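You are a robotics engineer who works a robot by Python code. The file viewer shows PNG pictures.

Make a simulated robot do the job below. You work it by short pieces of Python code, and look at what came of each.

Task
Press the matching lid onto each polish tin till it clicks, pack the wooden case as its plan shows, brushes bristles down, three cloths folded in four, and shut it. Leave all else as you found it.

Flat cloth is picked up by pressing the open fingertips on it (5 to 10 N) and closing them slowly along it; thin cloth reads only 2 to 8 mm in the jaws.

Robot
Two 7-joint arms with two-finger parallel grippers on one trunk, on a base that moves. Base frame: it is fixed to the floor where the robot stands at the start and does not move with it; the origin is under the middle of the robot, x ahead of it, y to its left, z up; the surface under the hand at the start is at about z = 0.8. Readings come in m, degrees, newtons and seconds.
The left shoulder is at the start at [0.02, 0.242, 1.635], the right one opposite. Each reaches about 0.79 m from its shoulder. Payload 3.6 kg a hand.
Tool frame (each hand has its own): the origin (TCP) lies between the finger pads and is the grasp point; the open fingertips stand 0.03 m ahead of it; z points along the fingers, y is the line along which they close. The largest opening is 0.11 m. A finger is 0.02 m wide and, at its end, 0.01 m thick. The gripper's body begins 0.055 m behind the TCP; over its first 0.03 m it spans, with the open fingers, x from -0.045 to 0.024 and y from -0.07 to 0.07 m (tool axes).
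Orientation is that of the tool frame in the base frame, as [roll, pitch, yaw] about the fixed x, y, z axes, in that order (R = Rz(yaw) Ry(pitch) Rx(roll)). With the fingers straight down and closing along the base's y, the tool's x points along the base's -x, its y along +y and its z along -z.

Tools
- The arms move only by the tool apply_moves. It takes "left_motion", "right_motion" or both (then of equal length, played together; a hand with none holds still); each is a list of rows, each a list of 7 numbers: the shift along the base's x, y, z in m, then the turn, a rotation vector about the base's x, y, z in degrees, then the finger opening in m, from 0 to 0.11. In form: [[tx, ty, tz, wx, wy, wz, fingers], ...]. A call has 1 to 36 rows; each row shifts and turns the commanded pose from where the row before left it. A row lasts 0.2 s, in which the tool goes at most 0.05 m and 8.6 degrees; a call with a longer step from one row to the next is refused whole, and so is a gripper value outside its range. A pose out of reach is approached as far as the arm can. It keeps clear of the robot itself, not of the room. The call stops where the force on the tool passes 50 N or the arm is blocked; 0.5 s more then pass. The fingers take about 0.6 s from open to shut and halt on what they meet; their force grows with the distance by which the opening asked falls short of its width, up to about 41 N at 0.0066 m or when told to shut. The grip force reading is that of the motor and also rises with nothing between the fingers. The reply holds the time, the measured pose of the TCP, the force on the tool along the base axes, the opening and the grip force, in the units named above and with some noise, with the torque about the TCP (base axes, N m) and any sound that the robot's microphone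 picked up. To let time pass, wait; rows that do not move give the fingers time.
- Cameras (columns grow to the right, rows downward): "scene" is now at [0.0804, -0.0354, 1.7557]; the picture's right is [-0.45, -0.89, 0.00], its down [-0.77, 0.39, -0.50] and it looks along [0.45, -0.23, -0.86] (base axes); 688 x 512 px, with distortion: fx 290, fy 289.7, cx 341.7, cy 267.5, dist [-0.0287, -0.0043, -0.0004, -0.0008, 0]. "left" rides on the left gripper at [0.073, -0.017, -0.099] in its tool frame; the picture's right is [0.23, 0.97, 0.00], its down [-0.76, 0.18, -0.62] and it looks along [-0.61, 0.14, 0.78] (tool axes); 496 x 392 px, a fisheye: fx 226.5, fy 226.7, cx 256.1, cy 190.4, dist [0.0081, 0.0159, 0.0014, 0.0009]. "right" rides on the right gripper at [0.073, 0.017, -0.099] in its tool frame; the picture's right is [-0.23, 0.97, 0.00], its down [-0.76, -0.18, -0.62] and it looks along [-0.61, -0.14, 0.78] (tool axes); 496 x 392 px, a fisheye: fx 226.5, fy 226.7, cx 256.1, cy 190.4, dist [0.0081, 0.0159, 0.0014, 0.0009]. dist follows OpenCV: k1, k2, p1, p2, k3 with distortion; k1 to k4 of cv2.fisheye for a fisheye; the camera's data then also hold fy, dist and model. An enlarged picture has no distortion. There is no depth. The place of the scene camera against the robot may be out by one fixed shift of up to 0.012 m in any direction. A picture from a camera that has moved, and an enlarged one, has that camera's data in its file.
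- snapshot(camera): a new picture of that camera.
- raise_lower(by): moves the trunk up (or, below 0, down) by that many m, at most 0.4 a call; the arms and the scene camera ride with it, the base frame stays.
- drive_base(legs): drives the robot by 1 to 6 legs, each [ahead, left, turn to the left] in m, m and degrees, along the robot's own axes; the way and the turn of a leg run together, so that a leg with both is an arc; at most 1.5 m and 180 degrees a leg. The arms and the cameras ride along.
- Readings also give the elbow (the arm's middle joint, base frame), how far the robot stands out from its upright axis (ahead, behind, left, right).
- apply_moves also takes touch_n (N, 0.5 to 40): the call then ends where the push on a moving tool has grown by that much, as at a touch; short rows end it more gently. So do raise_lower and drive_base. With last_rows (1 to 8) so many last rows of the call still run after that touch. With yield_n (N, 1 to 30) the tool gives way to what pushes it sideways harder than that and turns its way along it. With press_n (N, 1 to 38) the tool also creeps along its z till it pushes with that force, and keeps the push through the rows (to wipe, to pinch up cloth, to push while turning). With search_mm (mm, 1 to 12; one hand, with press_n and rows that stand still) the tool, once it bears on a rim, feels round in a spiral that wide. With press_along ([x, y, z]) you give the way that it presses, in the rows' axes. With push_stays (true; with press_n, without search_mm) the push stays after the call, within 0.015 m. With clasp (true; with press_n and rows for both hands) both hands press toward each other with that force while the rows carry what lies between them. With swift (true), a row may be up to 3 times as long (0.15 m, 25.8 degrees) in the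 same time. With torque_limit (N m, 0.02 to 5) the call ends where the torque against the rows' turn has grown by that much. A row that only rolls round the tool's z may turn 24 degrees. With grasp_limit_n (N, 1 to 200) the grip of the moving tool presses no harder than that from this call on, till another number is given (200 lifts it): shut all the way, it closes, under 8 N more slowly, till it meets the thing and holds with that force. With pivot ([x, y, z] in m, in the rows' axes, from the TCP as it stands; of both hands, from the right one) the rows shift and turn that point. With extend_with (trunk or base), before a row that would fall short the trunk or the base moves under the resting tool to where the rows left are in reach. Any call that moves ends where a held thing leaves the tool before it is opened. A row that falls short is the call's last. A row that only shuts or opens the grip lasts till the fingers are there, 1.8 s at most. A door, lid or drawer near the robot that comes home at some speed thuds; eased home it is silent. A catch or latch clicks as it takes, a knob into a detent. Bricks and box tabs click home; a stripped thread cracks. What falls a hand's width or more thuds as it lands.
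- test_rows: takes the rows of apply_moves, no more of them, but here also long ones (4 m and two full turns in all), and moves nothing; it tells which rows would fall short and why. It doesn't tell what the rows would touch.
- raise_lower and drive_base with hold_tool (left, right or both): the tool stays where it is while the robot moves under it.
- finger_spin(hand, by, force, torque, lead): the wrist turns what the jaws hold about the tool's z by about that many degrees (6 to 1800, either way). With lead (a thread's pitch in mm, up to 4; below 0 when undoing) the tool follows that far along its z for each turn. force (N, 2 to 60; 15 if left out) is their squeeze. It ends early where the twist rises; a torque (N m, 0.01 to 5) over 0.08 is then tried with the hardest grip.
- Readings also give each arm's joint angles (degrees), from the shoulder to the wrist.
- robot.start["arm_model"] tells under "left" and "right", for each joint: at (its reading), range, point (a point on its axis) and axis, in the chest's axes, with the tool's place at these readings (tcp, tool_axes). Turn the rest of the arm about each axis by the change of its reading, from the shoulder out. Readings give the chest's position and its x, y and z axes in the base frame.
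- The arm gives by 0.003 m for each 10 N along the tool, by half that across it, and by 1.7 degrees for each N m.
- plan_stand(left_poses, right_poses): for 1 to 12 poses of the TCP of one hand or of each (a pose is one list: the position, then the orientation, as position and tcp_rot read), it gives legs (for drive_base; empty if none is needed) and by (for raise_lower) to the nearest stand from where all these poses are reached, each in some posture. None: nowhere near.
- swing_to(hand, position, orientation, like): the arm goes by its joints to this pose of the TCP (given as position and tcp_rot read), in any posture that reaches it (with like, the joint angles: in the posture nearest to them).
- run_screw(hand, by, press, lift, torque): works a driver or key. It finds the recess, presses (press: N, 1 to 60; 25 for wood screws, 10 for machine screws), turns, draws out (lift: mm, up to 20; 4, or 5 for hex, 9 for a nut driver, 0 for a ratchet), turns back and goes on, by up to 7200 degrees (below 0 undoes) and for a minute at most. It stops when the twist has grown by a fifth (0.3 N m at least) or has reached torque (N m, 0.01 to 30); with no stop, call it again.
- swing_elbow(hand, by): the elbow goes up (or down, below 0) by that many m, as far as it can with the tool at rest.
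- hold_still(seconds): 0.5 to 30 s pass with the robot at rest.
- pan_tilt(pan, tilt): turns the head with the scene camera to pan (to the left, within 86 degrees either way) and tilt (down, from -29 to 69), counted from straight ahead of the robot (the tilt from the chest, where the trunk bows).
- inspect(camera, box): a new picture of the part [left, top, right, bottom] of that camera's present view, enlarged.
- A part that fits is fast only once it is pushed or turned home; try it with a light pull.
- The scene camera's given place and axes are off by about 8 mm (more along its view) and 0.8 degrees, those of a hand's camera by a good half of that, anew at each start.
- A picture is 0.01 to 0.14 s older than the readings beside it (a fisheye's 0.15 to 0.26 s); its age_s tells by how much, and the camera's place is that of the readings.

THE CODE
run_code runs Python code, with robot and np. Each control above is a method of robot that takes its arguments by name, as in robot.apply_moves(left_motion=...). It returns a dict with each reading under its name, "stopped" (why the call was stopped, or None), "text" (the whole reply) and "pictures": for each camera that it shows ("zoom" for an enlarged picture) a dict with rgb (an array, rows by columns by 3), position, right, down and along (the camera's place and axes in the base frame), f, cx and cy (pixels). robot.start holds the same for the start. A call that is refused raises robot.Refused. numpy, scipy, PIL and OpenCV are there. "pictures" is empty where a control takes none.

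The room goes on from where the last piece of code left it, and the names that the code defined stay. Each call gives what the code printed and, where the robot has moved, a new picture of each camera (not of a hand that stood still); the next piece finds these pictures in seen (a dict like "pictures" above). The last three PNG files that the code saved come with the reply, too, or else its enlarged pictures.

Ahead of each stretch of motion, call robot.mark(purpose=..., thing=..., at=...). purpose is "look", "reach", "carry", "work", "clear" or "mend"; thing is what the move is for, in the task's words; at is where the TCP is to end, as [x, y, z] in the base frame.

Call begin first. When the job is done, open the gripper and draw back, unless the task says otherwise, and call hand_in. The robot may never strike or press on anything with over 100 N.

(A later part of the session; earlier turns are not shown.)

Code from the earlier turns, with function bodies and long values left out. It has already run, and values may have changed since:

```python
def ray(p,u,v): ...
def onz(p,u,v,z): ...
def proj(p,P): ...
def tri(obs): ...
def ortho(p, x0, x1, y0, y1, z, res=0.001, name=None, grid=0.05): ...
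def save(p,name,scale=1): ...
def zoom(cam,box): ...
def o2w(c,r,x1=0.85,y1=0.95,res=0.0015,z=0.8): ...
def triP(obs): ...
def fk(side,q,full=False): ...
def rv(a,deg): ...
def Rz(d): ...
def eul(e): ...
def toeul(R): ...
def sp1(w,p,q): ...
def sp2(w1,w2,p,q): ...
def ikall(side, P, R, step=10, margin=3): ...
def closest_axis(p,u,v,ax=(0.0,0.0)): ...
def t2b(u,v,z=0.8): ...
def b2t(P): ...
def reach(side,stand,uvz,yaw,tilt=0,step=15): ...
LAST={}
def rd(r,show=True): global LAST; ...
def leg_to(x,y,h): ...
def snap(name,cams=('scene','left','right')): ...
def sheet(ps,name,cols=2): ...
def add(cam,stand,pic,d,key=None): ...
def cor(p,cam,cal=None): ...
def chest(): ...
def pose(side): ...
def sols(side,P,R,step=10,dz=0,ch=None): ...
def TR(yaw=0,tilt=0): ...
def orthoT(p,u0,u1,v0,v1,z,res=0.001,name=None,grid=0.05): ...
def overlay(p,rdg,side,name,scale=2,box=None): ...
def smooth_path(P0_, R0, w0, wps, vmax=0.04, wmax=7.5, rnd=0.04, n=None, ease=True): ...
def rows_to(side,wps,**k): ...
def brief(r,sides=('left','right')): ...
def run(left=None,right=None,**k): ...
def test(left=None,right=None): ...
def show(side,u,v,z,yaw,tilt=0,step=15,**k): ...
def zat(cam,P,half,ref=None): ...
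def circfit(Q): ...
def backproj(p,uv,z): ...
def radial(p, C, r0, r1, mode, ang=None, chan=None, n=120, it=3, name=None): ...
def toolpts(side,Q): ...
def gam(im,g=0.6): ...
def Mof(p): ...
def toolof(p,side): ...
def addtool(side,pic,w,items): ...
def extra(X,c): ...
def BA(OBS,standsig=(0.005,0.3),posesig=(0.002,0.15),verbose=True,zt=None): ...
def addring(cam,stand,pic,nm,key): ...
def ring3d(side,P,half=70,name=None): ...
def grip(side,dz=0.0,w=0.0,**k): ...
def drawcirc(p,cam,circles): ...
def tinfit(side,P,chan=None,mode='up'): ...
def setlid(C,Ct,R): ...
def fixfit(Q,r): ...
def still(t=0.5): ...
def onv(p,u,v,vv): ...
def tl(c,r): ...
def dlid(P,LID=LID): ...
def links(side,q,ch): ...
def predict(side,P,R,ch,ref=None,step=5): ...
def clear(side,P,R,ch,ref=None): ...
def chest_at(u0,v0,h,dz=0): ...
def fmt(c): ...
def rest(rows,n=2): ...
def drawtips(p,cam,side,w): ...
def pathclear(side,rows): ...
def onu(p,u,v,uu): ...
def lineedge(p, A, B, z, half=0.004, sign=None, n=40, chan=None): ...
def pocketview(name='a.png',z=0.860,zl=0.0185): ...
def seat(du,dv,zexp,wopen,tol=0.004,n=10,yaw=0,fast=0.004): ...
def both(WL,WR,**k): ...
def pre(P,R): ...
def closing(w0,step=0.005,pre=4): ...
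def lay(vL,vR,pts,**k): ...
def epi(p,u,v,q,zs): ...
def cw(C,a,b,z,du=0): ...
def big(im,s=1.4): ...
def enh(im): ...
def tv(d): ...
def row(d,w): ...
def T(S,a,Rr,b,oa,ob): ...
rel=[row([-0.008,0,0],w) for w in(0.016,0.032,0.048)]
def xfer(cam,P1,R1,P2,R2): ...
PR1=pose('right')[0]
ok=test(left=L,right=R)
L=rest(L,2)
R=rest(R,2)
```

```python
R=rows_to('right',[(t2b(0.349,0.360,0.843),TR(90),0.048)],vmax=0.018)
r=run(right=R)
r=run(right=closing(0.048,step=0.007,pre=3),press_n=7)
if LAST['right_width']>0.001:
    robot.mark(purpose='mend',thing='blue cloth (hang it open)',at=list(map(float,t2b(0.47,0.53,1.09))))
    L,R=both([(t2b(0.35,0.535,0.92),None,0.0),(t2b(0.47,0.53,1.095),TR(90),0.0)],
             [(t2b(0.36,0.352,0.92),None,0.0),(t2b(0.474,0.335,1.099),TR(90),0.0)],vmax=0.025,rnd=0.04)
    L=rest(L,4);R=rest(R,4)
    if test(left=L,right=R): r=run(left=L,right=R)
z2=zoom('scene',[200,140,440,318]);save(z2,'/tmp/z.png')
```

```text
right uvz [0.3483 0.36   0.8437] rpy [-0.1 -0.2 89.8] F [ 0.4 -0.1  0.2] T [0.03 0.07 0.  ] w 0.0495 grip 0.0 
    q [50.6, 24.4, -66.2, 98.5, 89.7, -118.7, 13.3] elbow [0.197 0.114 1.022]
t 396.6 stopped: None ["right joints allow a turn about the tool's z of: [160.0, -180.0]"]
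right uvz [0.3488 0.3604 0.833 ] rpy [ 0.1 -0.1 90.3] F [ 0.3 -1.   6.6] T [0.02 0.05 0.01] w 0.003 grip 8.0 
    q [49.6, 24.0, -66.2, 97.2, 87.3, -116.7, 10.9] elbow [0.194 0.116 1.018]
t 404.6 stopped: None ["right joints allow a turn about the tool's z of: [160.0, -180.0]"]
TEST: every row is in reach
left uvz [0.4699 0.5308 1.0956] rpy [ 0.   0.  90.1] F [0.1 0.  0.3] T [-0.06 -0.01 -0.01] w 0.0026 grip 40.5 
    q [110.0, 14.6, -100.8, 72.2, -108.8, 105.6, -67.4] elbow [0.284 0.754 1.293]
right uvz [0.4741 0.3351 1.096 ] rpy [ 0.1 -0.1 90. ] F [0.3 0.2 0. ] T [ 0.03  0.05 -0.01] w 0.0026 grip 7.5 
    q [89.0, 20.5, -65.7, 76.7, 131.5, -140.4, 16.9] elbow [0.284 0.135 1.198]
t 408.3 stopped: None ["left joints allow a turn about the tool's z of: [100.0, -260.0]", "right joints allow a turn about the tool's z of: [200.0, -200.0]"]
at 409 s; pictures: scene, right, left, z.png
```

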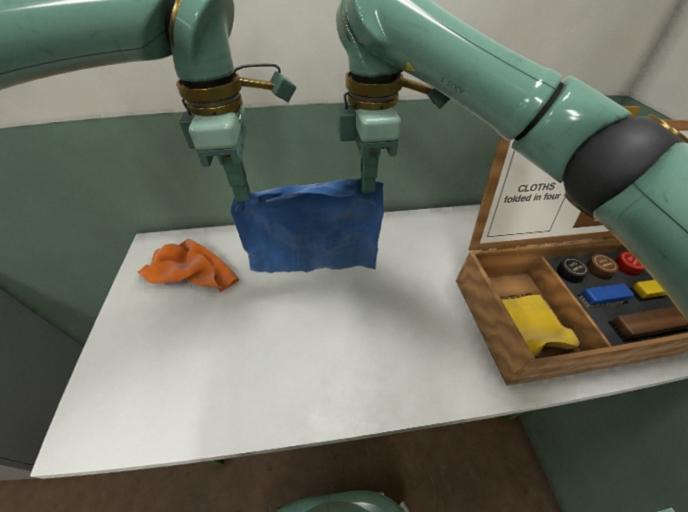

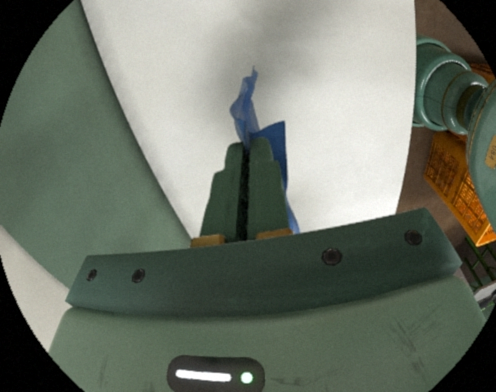

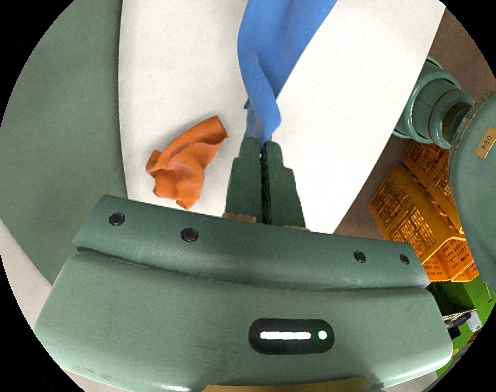

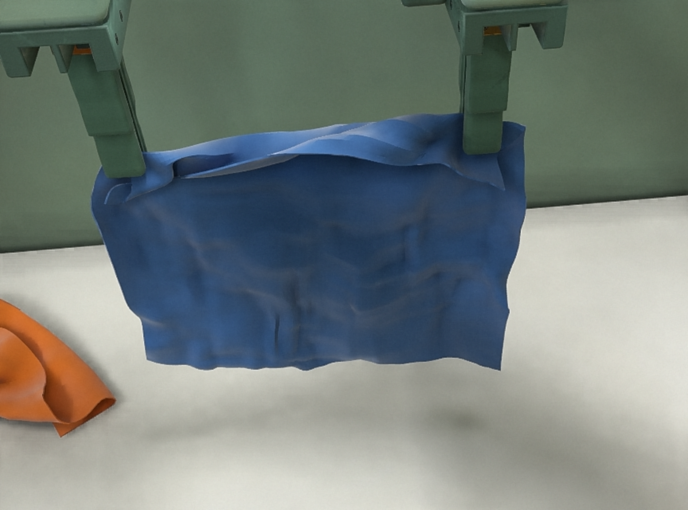

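```python
robot.mark(purpose='mend',thing='blue cloth (lay it flat)',at=list(map(float,t2b(0.28,0.53,0.846))))
pts=[(0.49,1.052),(0.44,0.995),(0.37,0.933),(0.305,0.885),(0.275,0.87),(0.28,0.846)]
L,R=both([(t2b(u-0.008,0.53,z+0.004*(z>0.9)),None,None) for u,z in pts],[(t2b(u+0.012,0.332,z+0.004-0.008*(z>0.9)),None,None) for u,z in pts],vmax=0.022,rnd=0.02)
L=rest(L,1)+rel;R=rest(R,1)+rel
if test(left=L,right=R):
    r=run(left=L,right=R)
    robot.mark(purpose='reach',thing='blue cloth (mid-line)',at=list(map(float,t2b(0.36,0.51,0.905))))
    PL1,PR1=pose('left')[0],pose('right')[0]
    L,R=both([(PL1+[0,0,0.045],None,None),(t2b(0.36,0.515,0.905),TR(88),0.05)],[(PR1+[0,0,0.045],None,None),(t2b(0.36,0.338,0.909),TR(88),0.05)],vmax=0.025,rnd=0.02)
    r=run(left=rest(L,2),right=rest(R,2))
    z2=zoom('scene',[220,240,460,418])
    orthoT(cor(z2,'scene'),0.20,0.54,0.22,0.60,0.802,res=0.0005,name='/tmp/o_s.png',grid=0.02)
    ps={c:robot.snapshot(camera=c)['pictures'][c] for c in ['left','right']}
    for c in ps:
        q=cor(ps[c],c);q['rgb']=gam(q['rgb'],0.8)
        orthoT(q,0.20,0.54,0.22,0.60,0.802+0.004*(c=='right'),res=0.0005,name=f'/tmp/o_{c}.png',grid=0.02)
```

```text
TEST: every row is in reach
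left uvz [0.2479 0.5302 0.8457] rpy [ 0.  -0.2 90.1] F [0.1 0.5 0.2] T [-0.06  0.02 -0.01] w 0.0482 grip 0.0 
    q [80.6, 23.7, -111.4, 115.9, -141.4, 86.1, -15.9] elbow [0.264 0.803 1.134]
right uvz [0.267  0.3315 0.8504] rpy [-0.   0.  89.8] F [ 0.4 -0.1  0.2] T [0.03 0.08 0.  ] w 0.0479 grip 0.2 
    q [45.1, 34.8, -69.0, 118.7, 90.1, -121.2, 24.7] elbow [0.161 0.063 1.02 ]
t 413.8 stopped: None ["left joints allow a turn about the tool's z of: [190.0, -210.0]", "right joints allow a turn about the tool's z of: [140.0, -190.0]"]
left uvz [0.3603 0.5152 0.9051] rpy [-0.1  0.2 87.9] F [0.2 0.4 0.4] T [-0.05  0.01  0.  ] w 0.0482 grip 0.1 
    q [89.6, 19.5, -105.2, 97.1, -124.7, 87.8, -38.1] elbow [0.282 0.78  1.181]
right uvz [0.3607 0.3388 0.9086] rpy [-0.1  0.1 88.1] F [ 0.2 -0.2  0.3] T [0.02 0.04 0.  ] w 0.0508 grip 0.0 
    q [58.2, 28.9, -64.7, 104.1, 103.4, -126.3, 21.2] elbow [0.216 0.092 1.058]
t 416.0 stopped: None ["left joints allow a turn about the tool's z of: [140.0, -230.0]", "right joints allow a turn about the tool's z of: [150.0, -200.0]"]
at 416 s; pictures: scene, right, left, o_s.png, o_left.png, o_right.png
```

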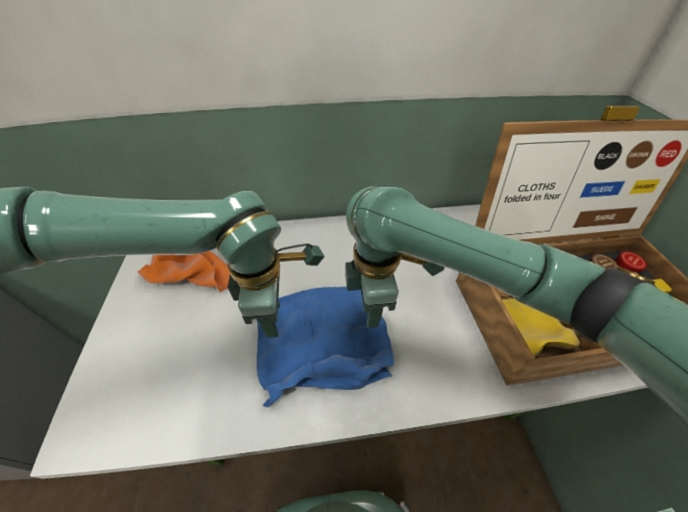

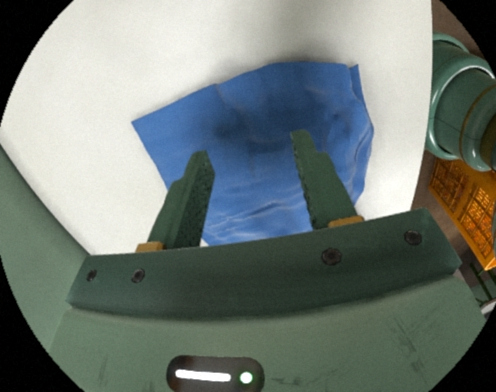

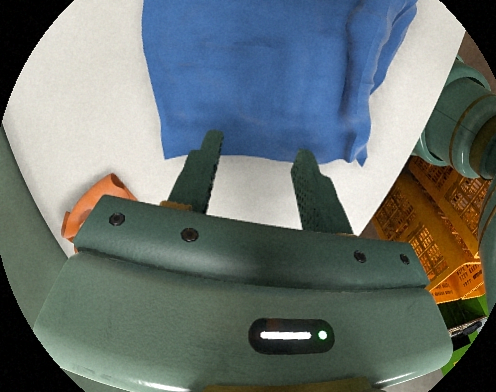

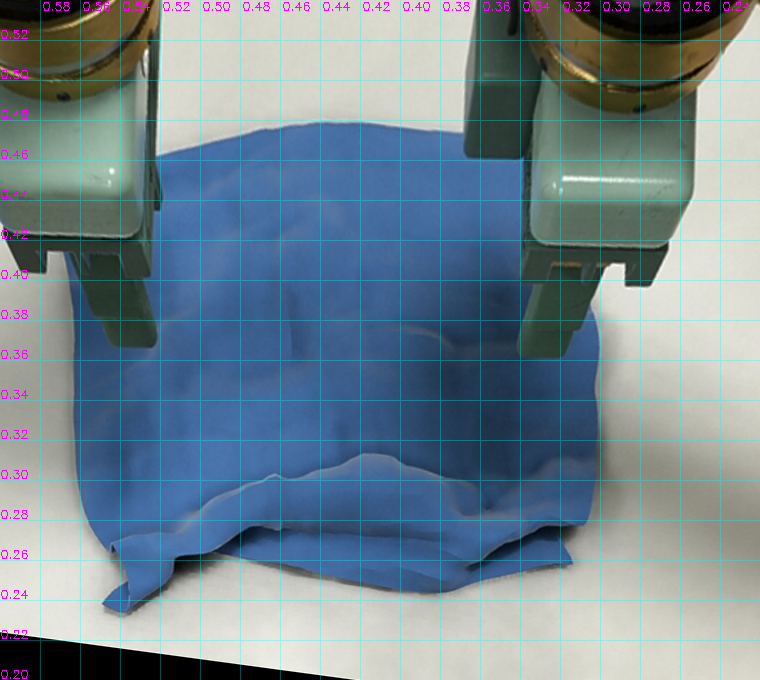

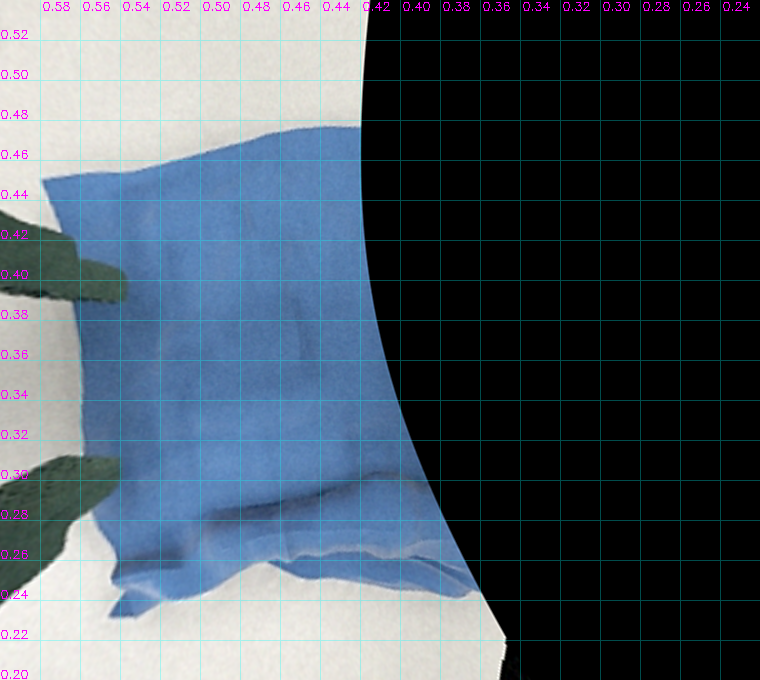

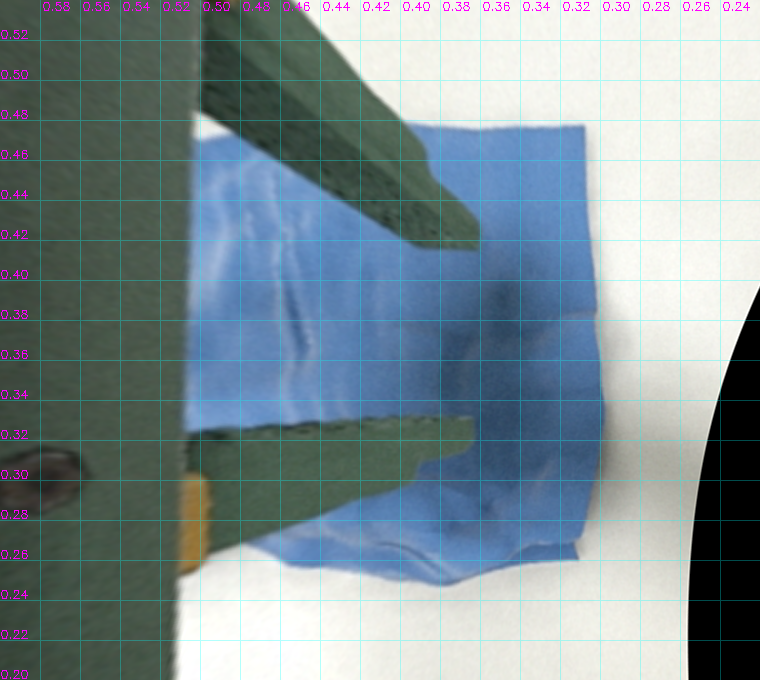

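```python
L,R=both([(t2b(0.331,0.519,0.839),TR(97),0.05)],[(t2b(0.352,0.346,0.843),TR(92),0.05)],vmax=0.02)
r=run(left=L,right=R)
cl=closing(0.05,pre=3)
r=run(left=cl,right=cl,press_n=7)
if min(LAST['left_width'],LAST['right_width'])>0.001:
    robot.mark(purpose='work',thing='blue cloth (first fold)',at=list(map(float,t2b(0.42,0.51,0.98))))
    L,R=both([(t2b(0.345,0.518,0.90),None,0.0),(t2b(0.425,0.51,0.982),TR(90),0.0)],[(t2b(0.36,0.345,0.904),None,0.0),(t2b(0.429,0.336,0.986),TR(90),0.0)],vmax=0.022,rnd=0.04)
    r=run(left=rest(L,3),right=rest(R,3))
zr=zoom('right',[190,35,320,165]);zl=zoom('left',[190,40,320,170]);zs=zoom('scene',[235,225,415,345])
sheet([big(gam(zl['rgb']),1.38),big(gam(zr['rgb']),1.38),gam(zs['rgb'])],'/tmp/s.png')
```

```text
left uvz [0.3308 0.5187 0.8383] rpy [ 0.1 -0.2 97.2] F [0.4 0.3 0.4] T [-0.04  0.04  0.01] w 0.0482 grip 0.1 
    q [80.6, 19.9, -107.3, 97.6, -132.8, 83.0, -23.5] elbow [0.27  0.782 1.135]
right uvz [0.3518 0.3457 0.8433] rpy [ 0.  -0.1 91.7] F [ 0.3 -0.1  0.4] T [0.03 0.05 0.  ] w 0.0508 grip 0.1 
    q [49.1, 25.9, -63.7, 98.9, 89.3, -119.2, 9.2] elbow [0.191 0.106 1.02 ]
t 417.5 stopped: None ["left joints allow a turn about the tool's z of: [160.0, -220.0]", "right joints allow a turn about the tool's z of: [160.0, -180.0]"]
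left uvz [0.3308 0.5182 0.8307] rpy [ 0.3 -0.5 97. ] F [ 0.8 -0.7  7.7] T [-0.11 -0.05  0.02] w 0.005 grip 7.9 
    q [79.7, 19.7, -107.6, 96.7, -133.4, 81.9, -23.4] elbow [0.27  0.781 1.13 ]
right uvz [0.3519 0.3463 0.833 ] rpy [ 0.  -0.2 92.1] F [-0.3 -0.9  6.9] T [0.05 0.11 0.02] w 0.0023 grip 40.6 
    q [48.2, 25.4, -63.8, 97.3, 87.2, -117.4, 7.0] elbow [0.188 0.109 1.016]
t 430.4 stopped: None ["left joints allow a turn about the tool's z of: [160.0, -220.0]", "right joints allow a turn about the tool's z of: [160.0, -180.0]"]
left uvz [0.4246 0.5105 0.9796] rpy [-0.2  0.6 89.8] F [ 0.1 -0.2  0.3] T [-0.05  0.    0.04] w 0.002 grip 40.8 
    q [97.9, 15.6, -102.3, 83.8, -115.8, 94.4, -50.8] elbow [0.29  0.759 1.227]
right uvz [0.429  0.3356 0.9833] rpy [ 0.2  0.1 89.9] F [ 0.3  0.3 -0.1] T [0.04 0.06 0.02] w 0.0023 grip 40.9 
    q [70.9, 24.7, -62.8, 91.1, 114.7, -132.4, 16.3] elbow [0.255 0.112 1.11 ]
t 433.1 stopped: None ["left joints allow a turn about the tool's z of: [120.0, -240.0]", "right joints allow a turn about the tool's z of: [170.0, -200.0]"]
at 434 s; pictures: scene, right, left, s.png
```

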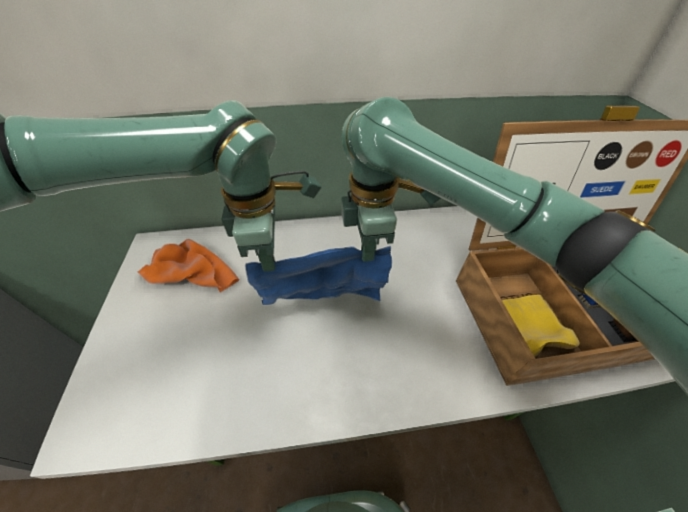

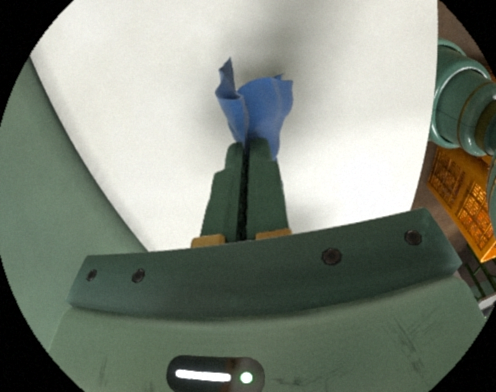

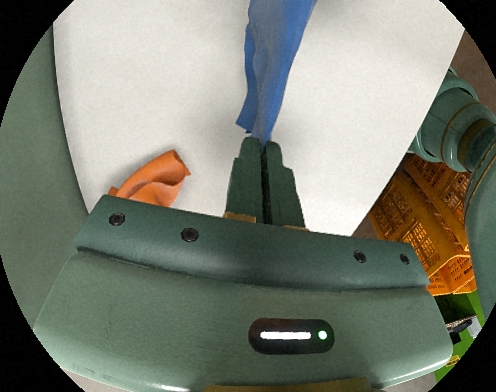

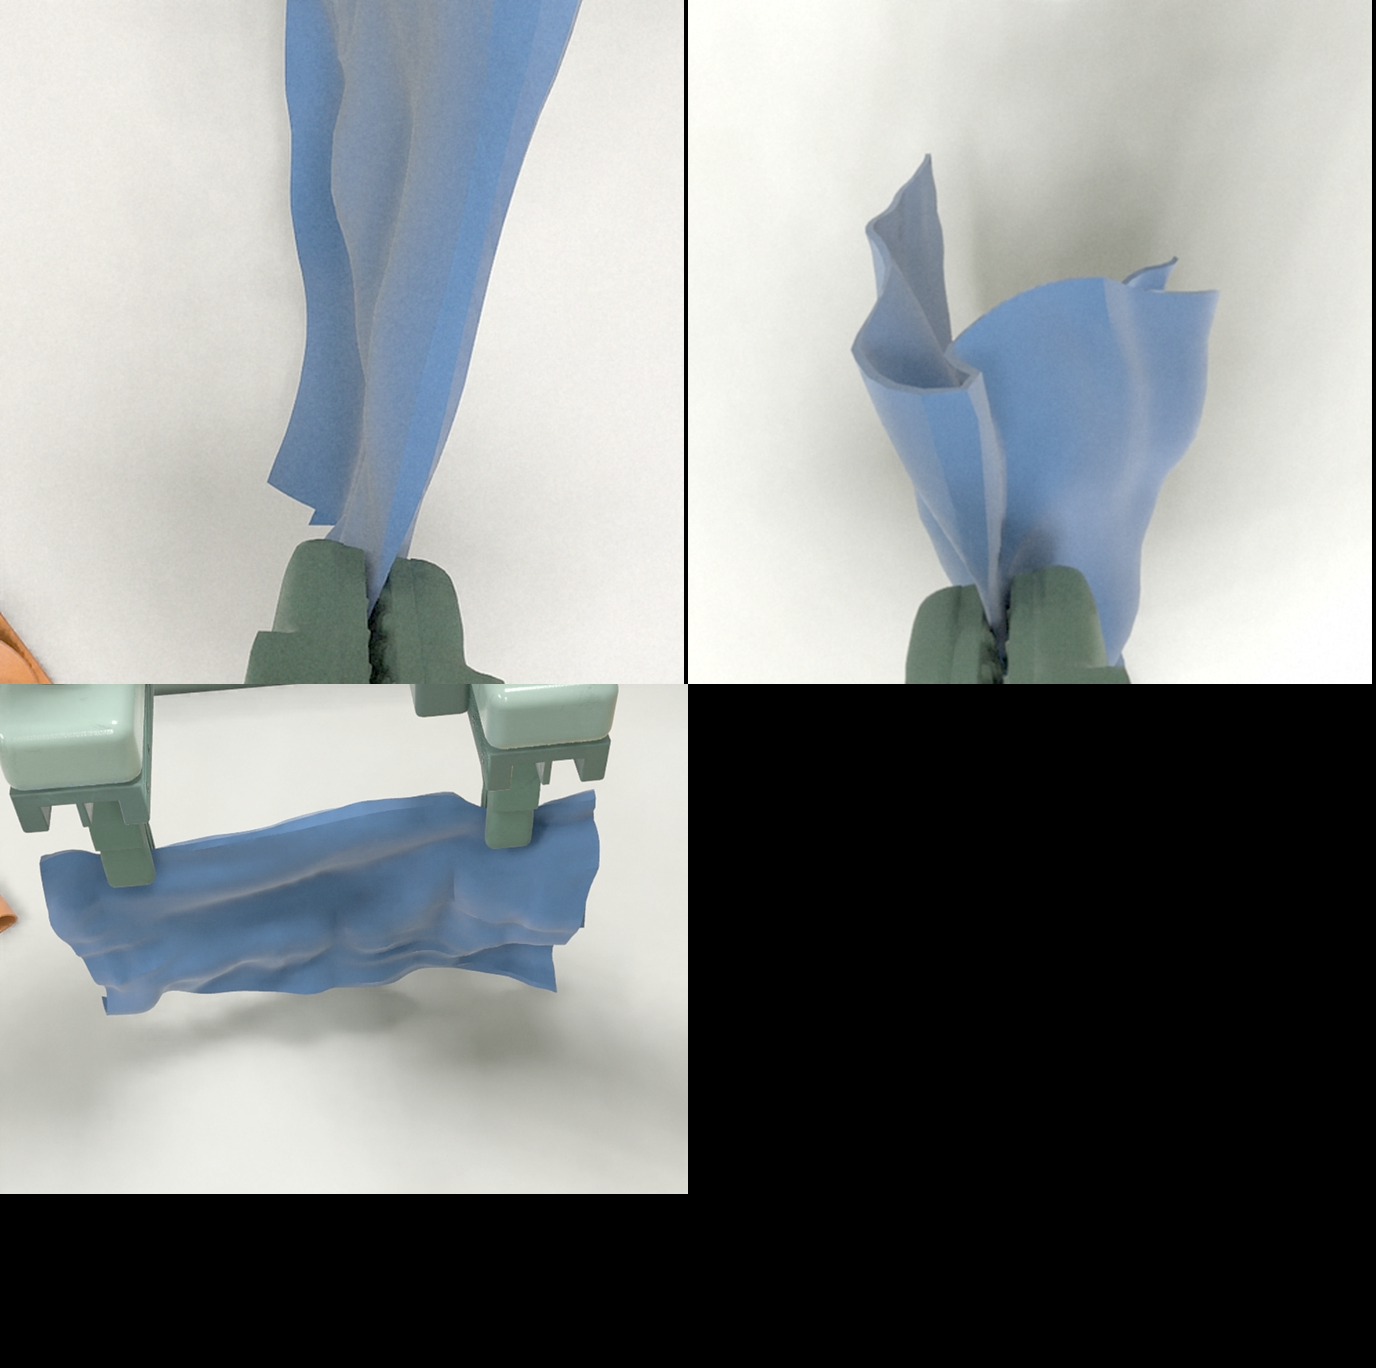

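```python
robot.mark(purpose='work',thing='blue cloth (lay the first fold down)',at=list(map(float,t2b(0.27,0.51,0.845))))
L,R=lay(0.51,0.336,[(0.45,0.948),(0.39,0.93),(0.345,0.90),(0.30,0.866),(0.27,0.845)],vmax=0.02,rnd=0.02)
L=rest(L,1)+rel;R=rest(R,1)+rel
if test(left=L,right=R):
    r=run(left=L,right=R)
    robot.mark(purpose='reach',thing='blue cloth (middle of the strip)',at=list(map(float,t2b(0.32,0.415,0.92))))
    PL1,PR1=pose('left')[0],pose('right')[0]
    L,R=both([(PL1+[0,0,0.05],None,None),(t2b(0.36,0.68,0.98),TR(100),0.05)],[(PR1+[0,0,0.05],None,None),(t2b(0.325,0.412,0.925),TR(178),0.055)],vmax=0.03,rnd=0.03)
    L=rest(L,2);R=rest(R,2)
    if test(left=L,right=R): r=run(left=L,right=R)
    z2=zoom('scene',[240,280,420,414]);save(z2,'/tmp/z.png')
    orthoT(cor(z2,'scene'),0.20,0.46,0.24,0.60,0.804,res=0.0004,name='/tmp/o_s.png',grid=0.02)
    zr=zoom('right',[90,0,410,220]);q=cor(zr,'right');q['rgb']=enh(q['rgb'])
    orthoT(q,0.20,0.46,0.24,0.60,0.808,res=0.0004,name='/tmp/o_r.png',grid=0.02)
```

```text
TEST: every row is in reach
left uvz [0.2455 0.5105 0.8444] rpy [-0.1  0.4 89.9] F [0.4 0.4 0.3] T [-0.04  0.04  0.  ] w 0.0479 grip 0.0 
    q [81.5, 19.1, -112.4, 113.5, -139.8, 85.8, -13.8] elbow [0.272 0.779 1.136]
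right uvz [0.2498 0.3355 0.8486] rpy [ 0.1  0.2 89.9] F [ 0.4 -0.2  0.2] T [0.04 0.07 0.  ] w 0.0479 grip 0.0 
    q [43.8, 35.0, -70.1, 121.3, 89.0, -121.8, 27.3] elbow [0.155 0.062 1.016]
t 438.1 stopped: None ["left joints allow a turn about the tool's z of: [190.0, -210.0]", "right joints allow a turn about the tool's z of: [140.0, -200.0]"]
TEST: every row is in reach
left uvz [0.3609 0.6794 0.9803] rpy [-0.1  0.  99.8] F [0.5 0.2 0.3] T [-0.02  0.05  0.01] w 0.0508 grip 0.2 
    q [100.8, 48.6, -105.9, 112.3, -119.5, 92.2, -44.2] elbow [0.209 0.918 1.235]
right uvz [0.3252 0.4119 0.9249] rpy [ -0.2   0.2 177.9] F [ 0.3 -0.3  0.1] T [ 0.05  0.04 -0.01] w 0.0538 grip 0.0 
    q [56.8, 17.3, -64.9, 105.8, 108.7, -139.4, -50.1] elbow [0.226 0.151 1.041]
t 441.6 stopped: None ["left joints allow a turn about the tool's z of: [130.0, -240.0]", "right joints allow a turn about the tool's z of: [230.0, -130.0]"]
at 442 s; pictures: scene, right, left, z.png, o_s.png, o_r.png
```

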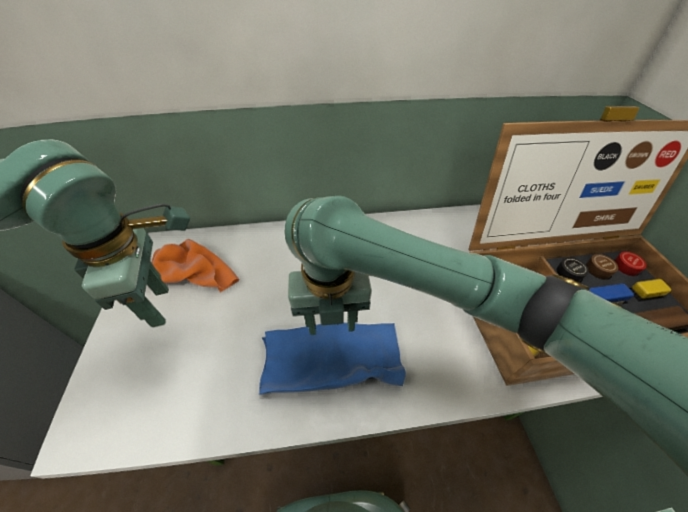

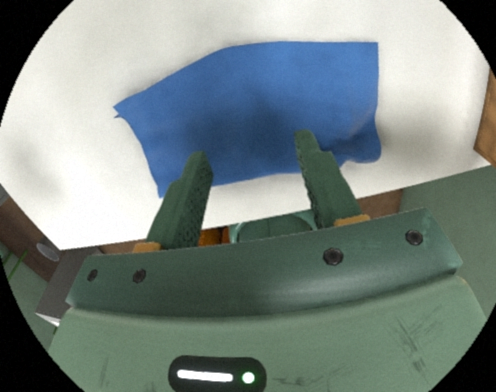

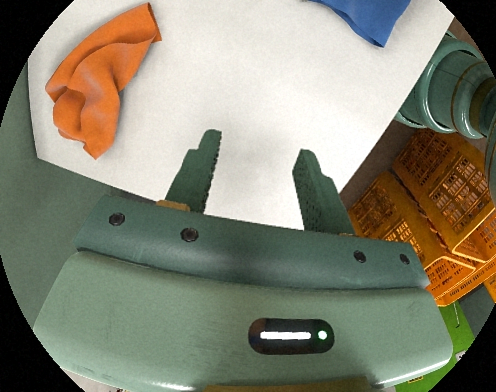

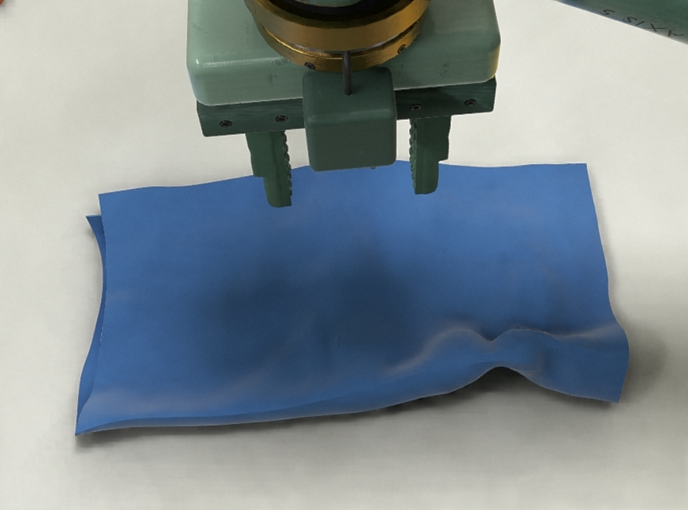

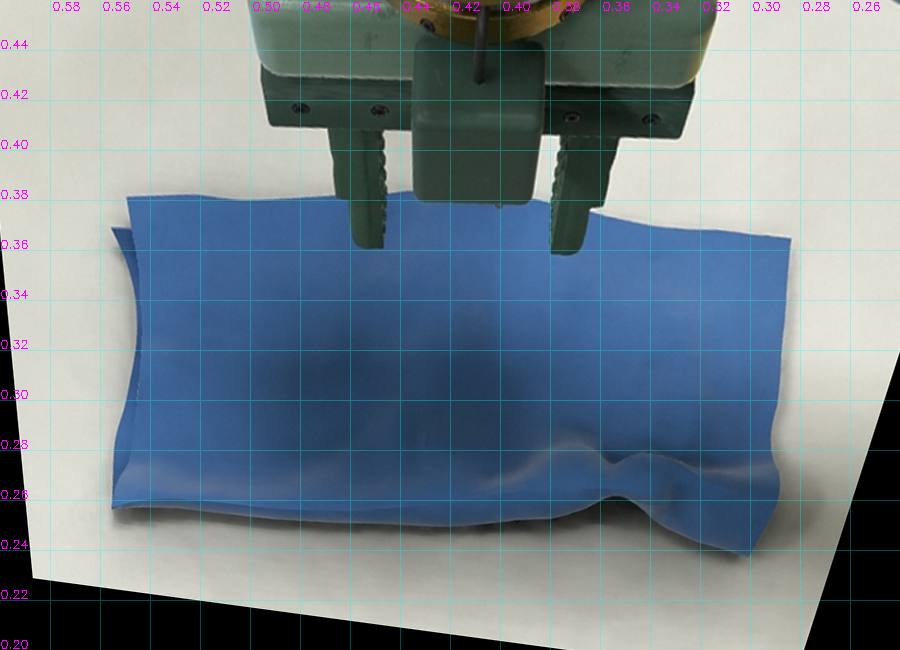

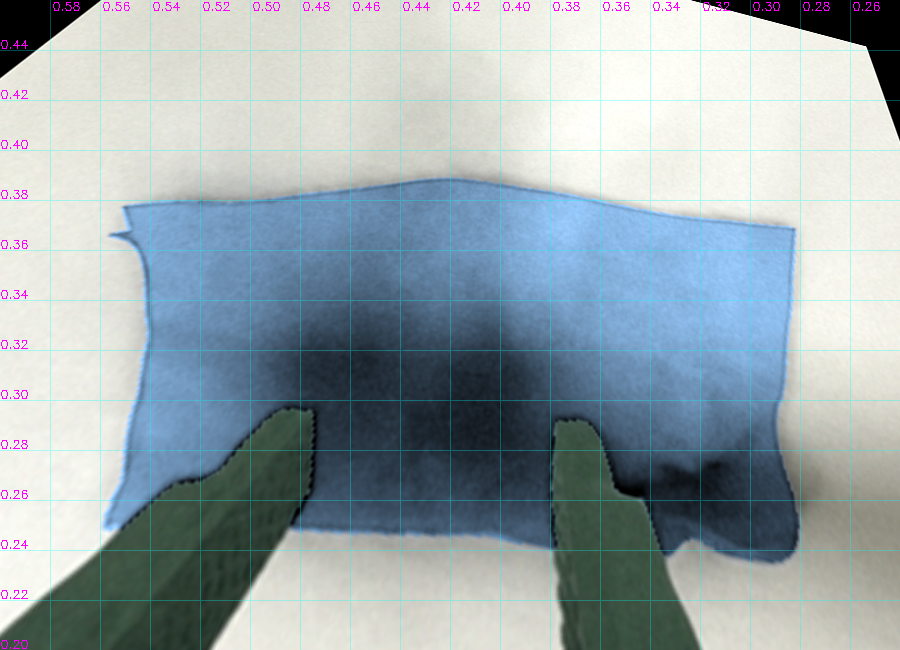

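```python
P=t2b(0.308,0.413,0.846)
robot.mark(purpose='reach',thing='blue cloth (middle of the strip)',at=list(map(float,P)))
R=rows_to('right',[(t2b(0.31,0.413,0.875),TR(178),0.054),(P,TR(178),0.054)],vmax=0.02,rnd=0.02)
if test(right=R):
    r=run(right=R)
    r=run(right=closing(0.054,pre=4),press_n=8)
zr=zoom('right',[170,60,330,250]);zs=zoom('scene',[250,300,420,426])
sheet([big(gam(zr['rgb'],0.5),1.38),enh(zs['rgb'])],'/tmp/s.png')
```

```text
TEST: every row is in reach
right uvz [0.3074 0.4136 0.8457] rpy [  0.1  -0.2 177.8] F [ 0.6 -0.3  0.5] T [0.04 0.1  0.  ] w 0.0538 grip 0.1 
    q [42.8, 15.6, -62.1, 102.3, 87.9, -131.5, -63.3] elbow [0.177 0.159 0.986]
t 443.1 stopped: None ["right joints allow a turn about the tool's z of: [240.0, -110.0]"]
right uvz [0.3082 0.4147 0.8325] rpy [  0.2  -0.2 177.8] F [-1.  -0.2  9.8] T [0.06 0.12 0.  ] w 0.0079 grip 33.8 
    q [41.7, 15.2, -62.1, 100.3, 84.5, -128.3, -66.5] elbow [0.172 0.162 0.982]
t 448.0 stopped: None ["right joints allow a turn about the tool's z of: [250.0, -100.0]"]
at 448 s; pictures: scene, right, s.png
```

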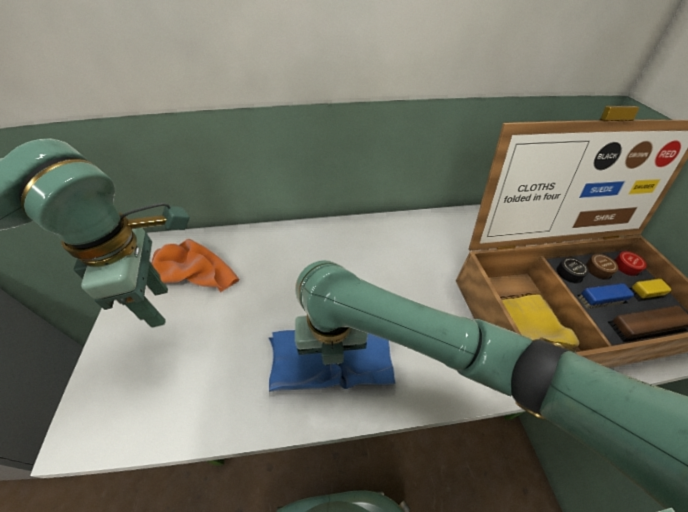

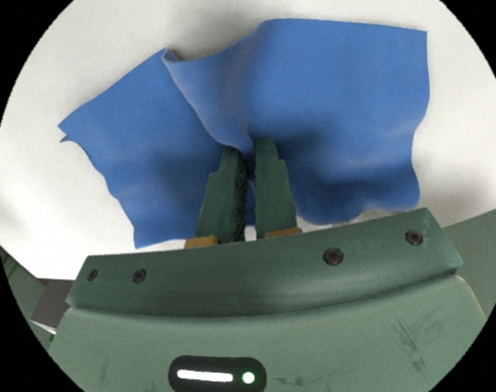

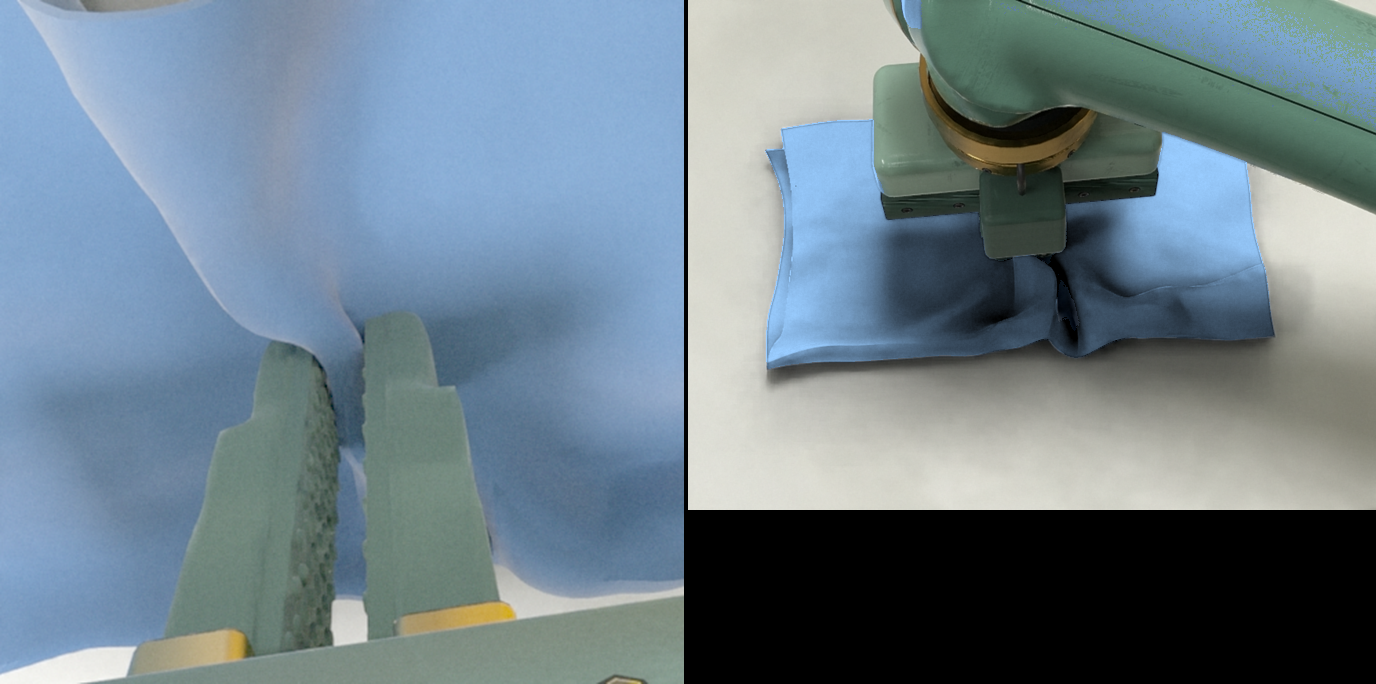

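```python
robot.mark(purpose='mend',thing='blue cloth (free the wedged pinch)',at=list(map(float,t2b(0.308,0.410,0.834))))
R=[row([0,0,0.004],0.0),row([0,0,0.004],0.014),row([0,-0.0044,0.001],0.026),row([0,0,0],0.026)]
r=run(right=R)
zr0=zoom('right',[170,60,330,250])
r=run(right=closing(0.026,pre=3),press_n=7)
zr=zoom('right',[170,60,330,250]);zs=zoom('scene',[250,300,420,426])
sheet([big(gam(zr0['rgb'],0.5),1.38),big(gam(zr['rgb'],0.5),1.38),enh(zs['rgb'])],'/tmp/s.png')
```

```text
right uvz [0.3078 0.4086 0.838 ] rpy [  0.2  -0.1 177.8] F [ 0.3 -0.   0.1] T [ 0.02  0.06 -0.01] w 0.0261 grip 0.1 
    q [42.2, 16.4, -62.1, 101.8, 86.2, -129.4, -65.4] elbow [0.173 0.156 0.984]
t 449.0 stopped: None ["right joints allow a turn about the tool's z of: [240.0, -100.0]"]
right uvz [0.308  0.4091 0.8328] rpy [  0.4  -0.3 178.2] F [1.3 1.1 6.8] T [ 0.03  0.07 -0.01] w 0.0086 grip 33.0 
    q [41.5, 16.4, -62.0, 101.3, 84.5, -127.8, -67.4] elbow [0.17  0.155 0.982]
t 451.2 stopped: None ["right joints allow a turn about the tool's z of: [250.0, -100.0]"]
at 451 s; pictures: scene, right, s.png
```

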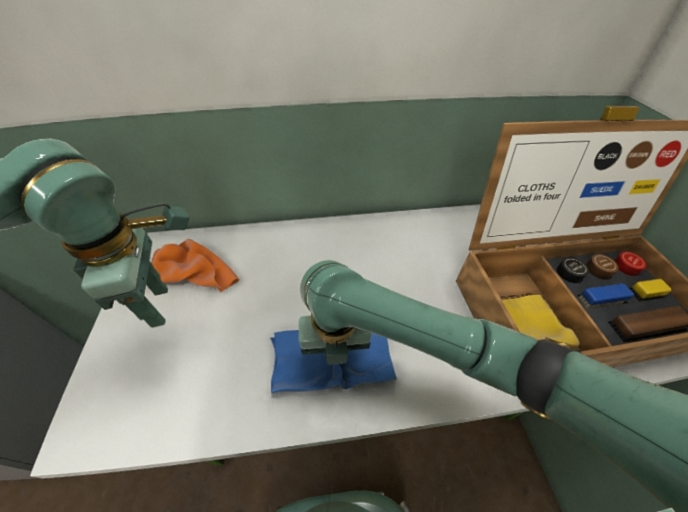

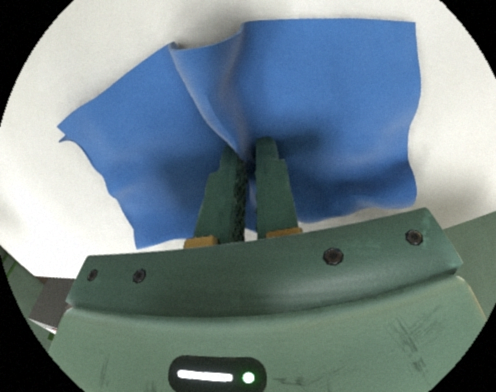

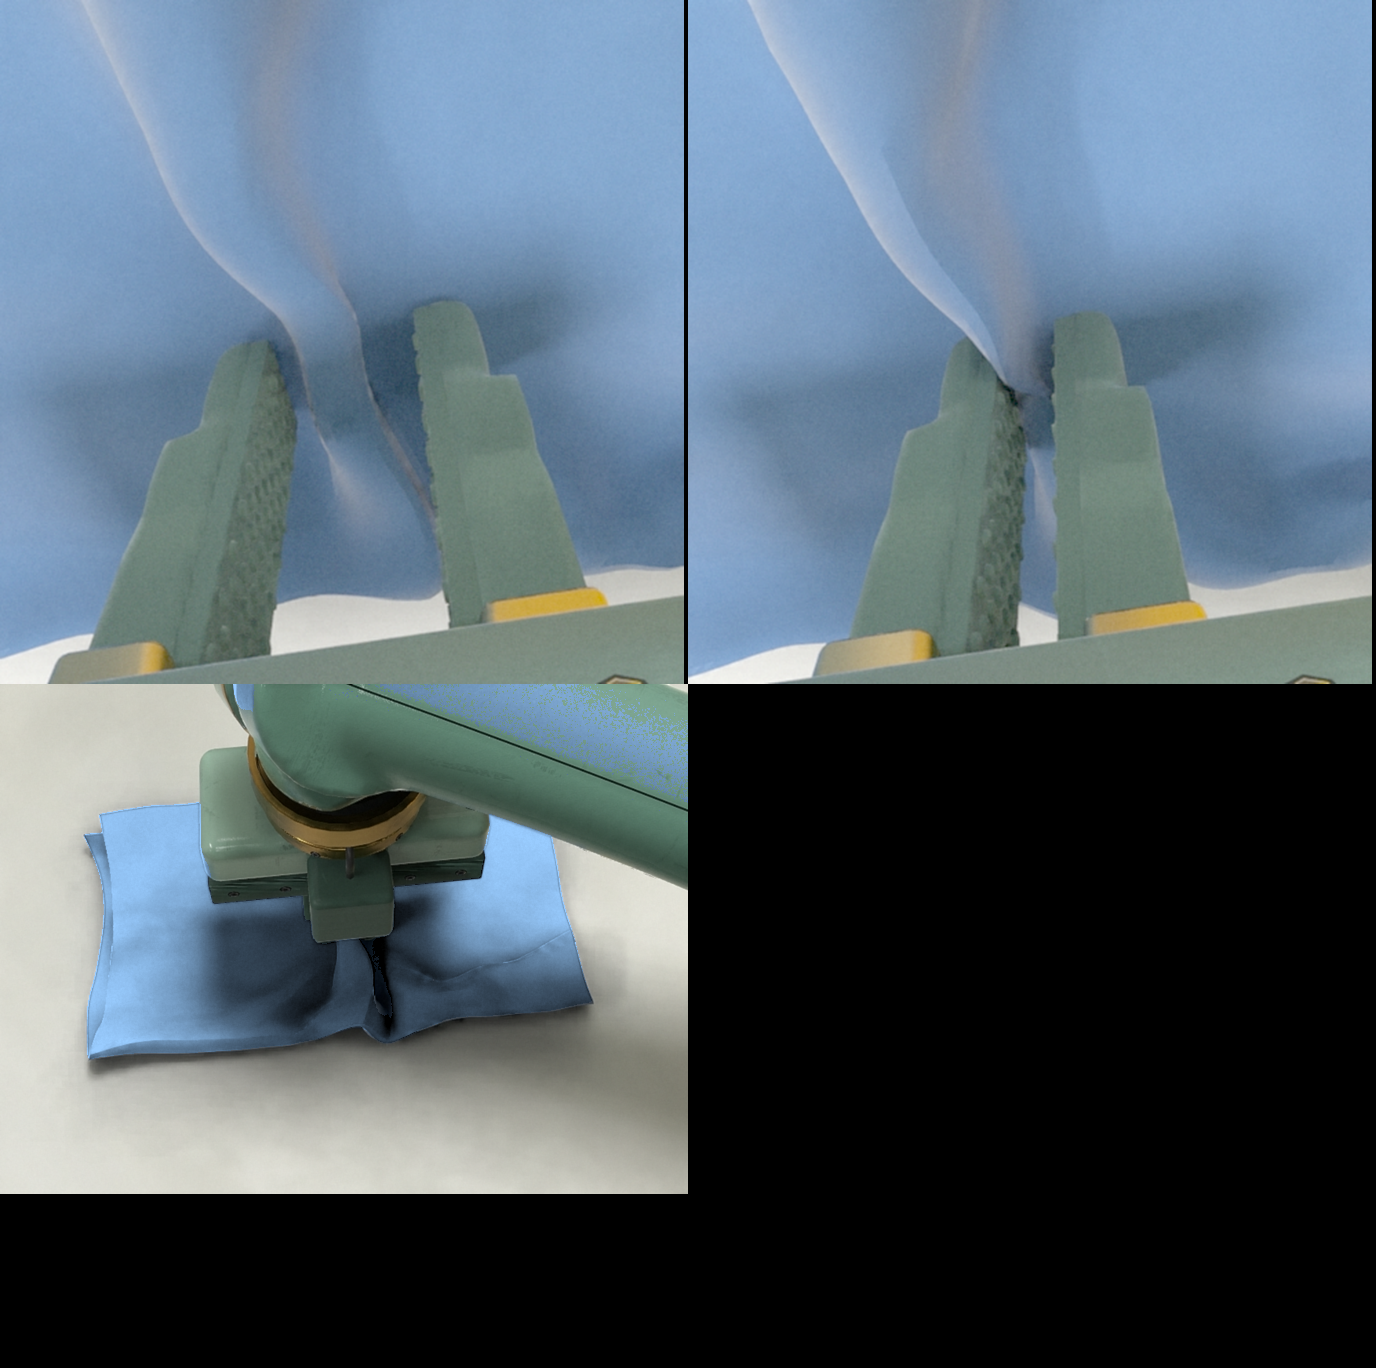

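```python
R=[row([0,0,0.004],0.0),row([0,0,0.004],0.018),row([0.002,0.001,0.002],0.036),row([0.010,0.001,0],0.036),row([0.010,0.001,-0.001],0.036)]
r=run(right=R)
zr0=zoom('right',[170,60,330,250])
r=run(right=closing(0.036,pre=3),press_n=6)
zr=zoom('right',[170,60,330,250]);zs=zoom('scene',[250,300,420,426])
sheet([big(gam(zr0['rgb'],0.5),1.38),big(gam(zr['rgb'],0.5),1.38),enh(zs['rgb'])],'/tmp/s.png')
```

```text
right uvz [0.3302 0.4117 0.8389] rpy [  0.   -0.1 178.2] F [ 0.4 -0.   0.3] T [0.02 0.07 0.  ] w 0.0356 grip 0.0 
    q [44.3, 14.7, -61.2, 96.8, 85.8, -127.7, -69.5] elbow [0.184 0.164 0.991]
t 452.6 stopped: None ["right joints allow a turn about the tool's z of: [250.0, -100.0]"]
right uvz [0.3298 0.4119 0.833 ] rpy [  0.4  -0.3 178.1] F [-0.2  0.8  6.1] T [ 0.03  0.09 -0.02] w 0.0033 grip 41.3 
    q [43.6, 14.7, -61.1, 96.3, 83.9, -125.8, -71.1] elbow [0.181 0.164 0.988]
t 455.8 stopped: None ["right joints allow a turn about the tool's z of: [260.0, -100.0]"]
at 456 s; pictures: scene, right, s.png
```

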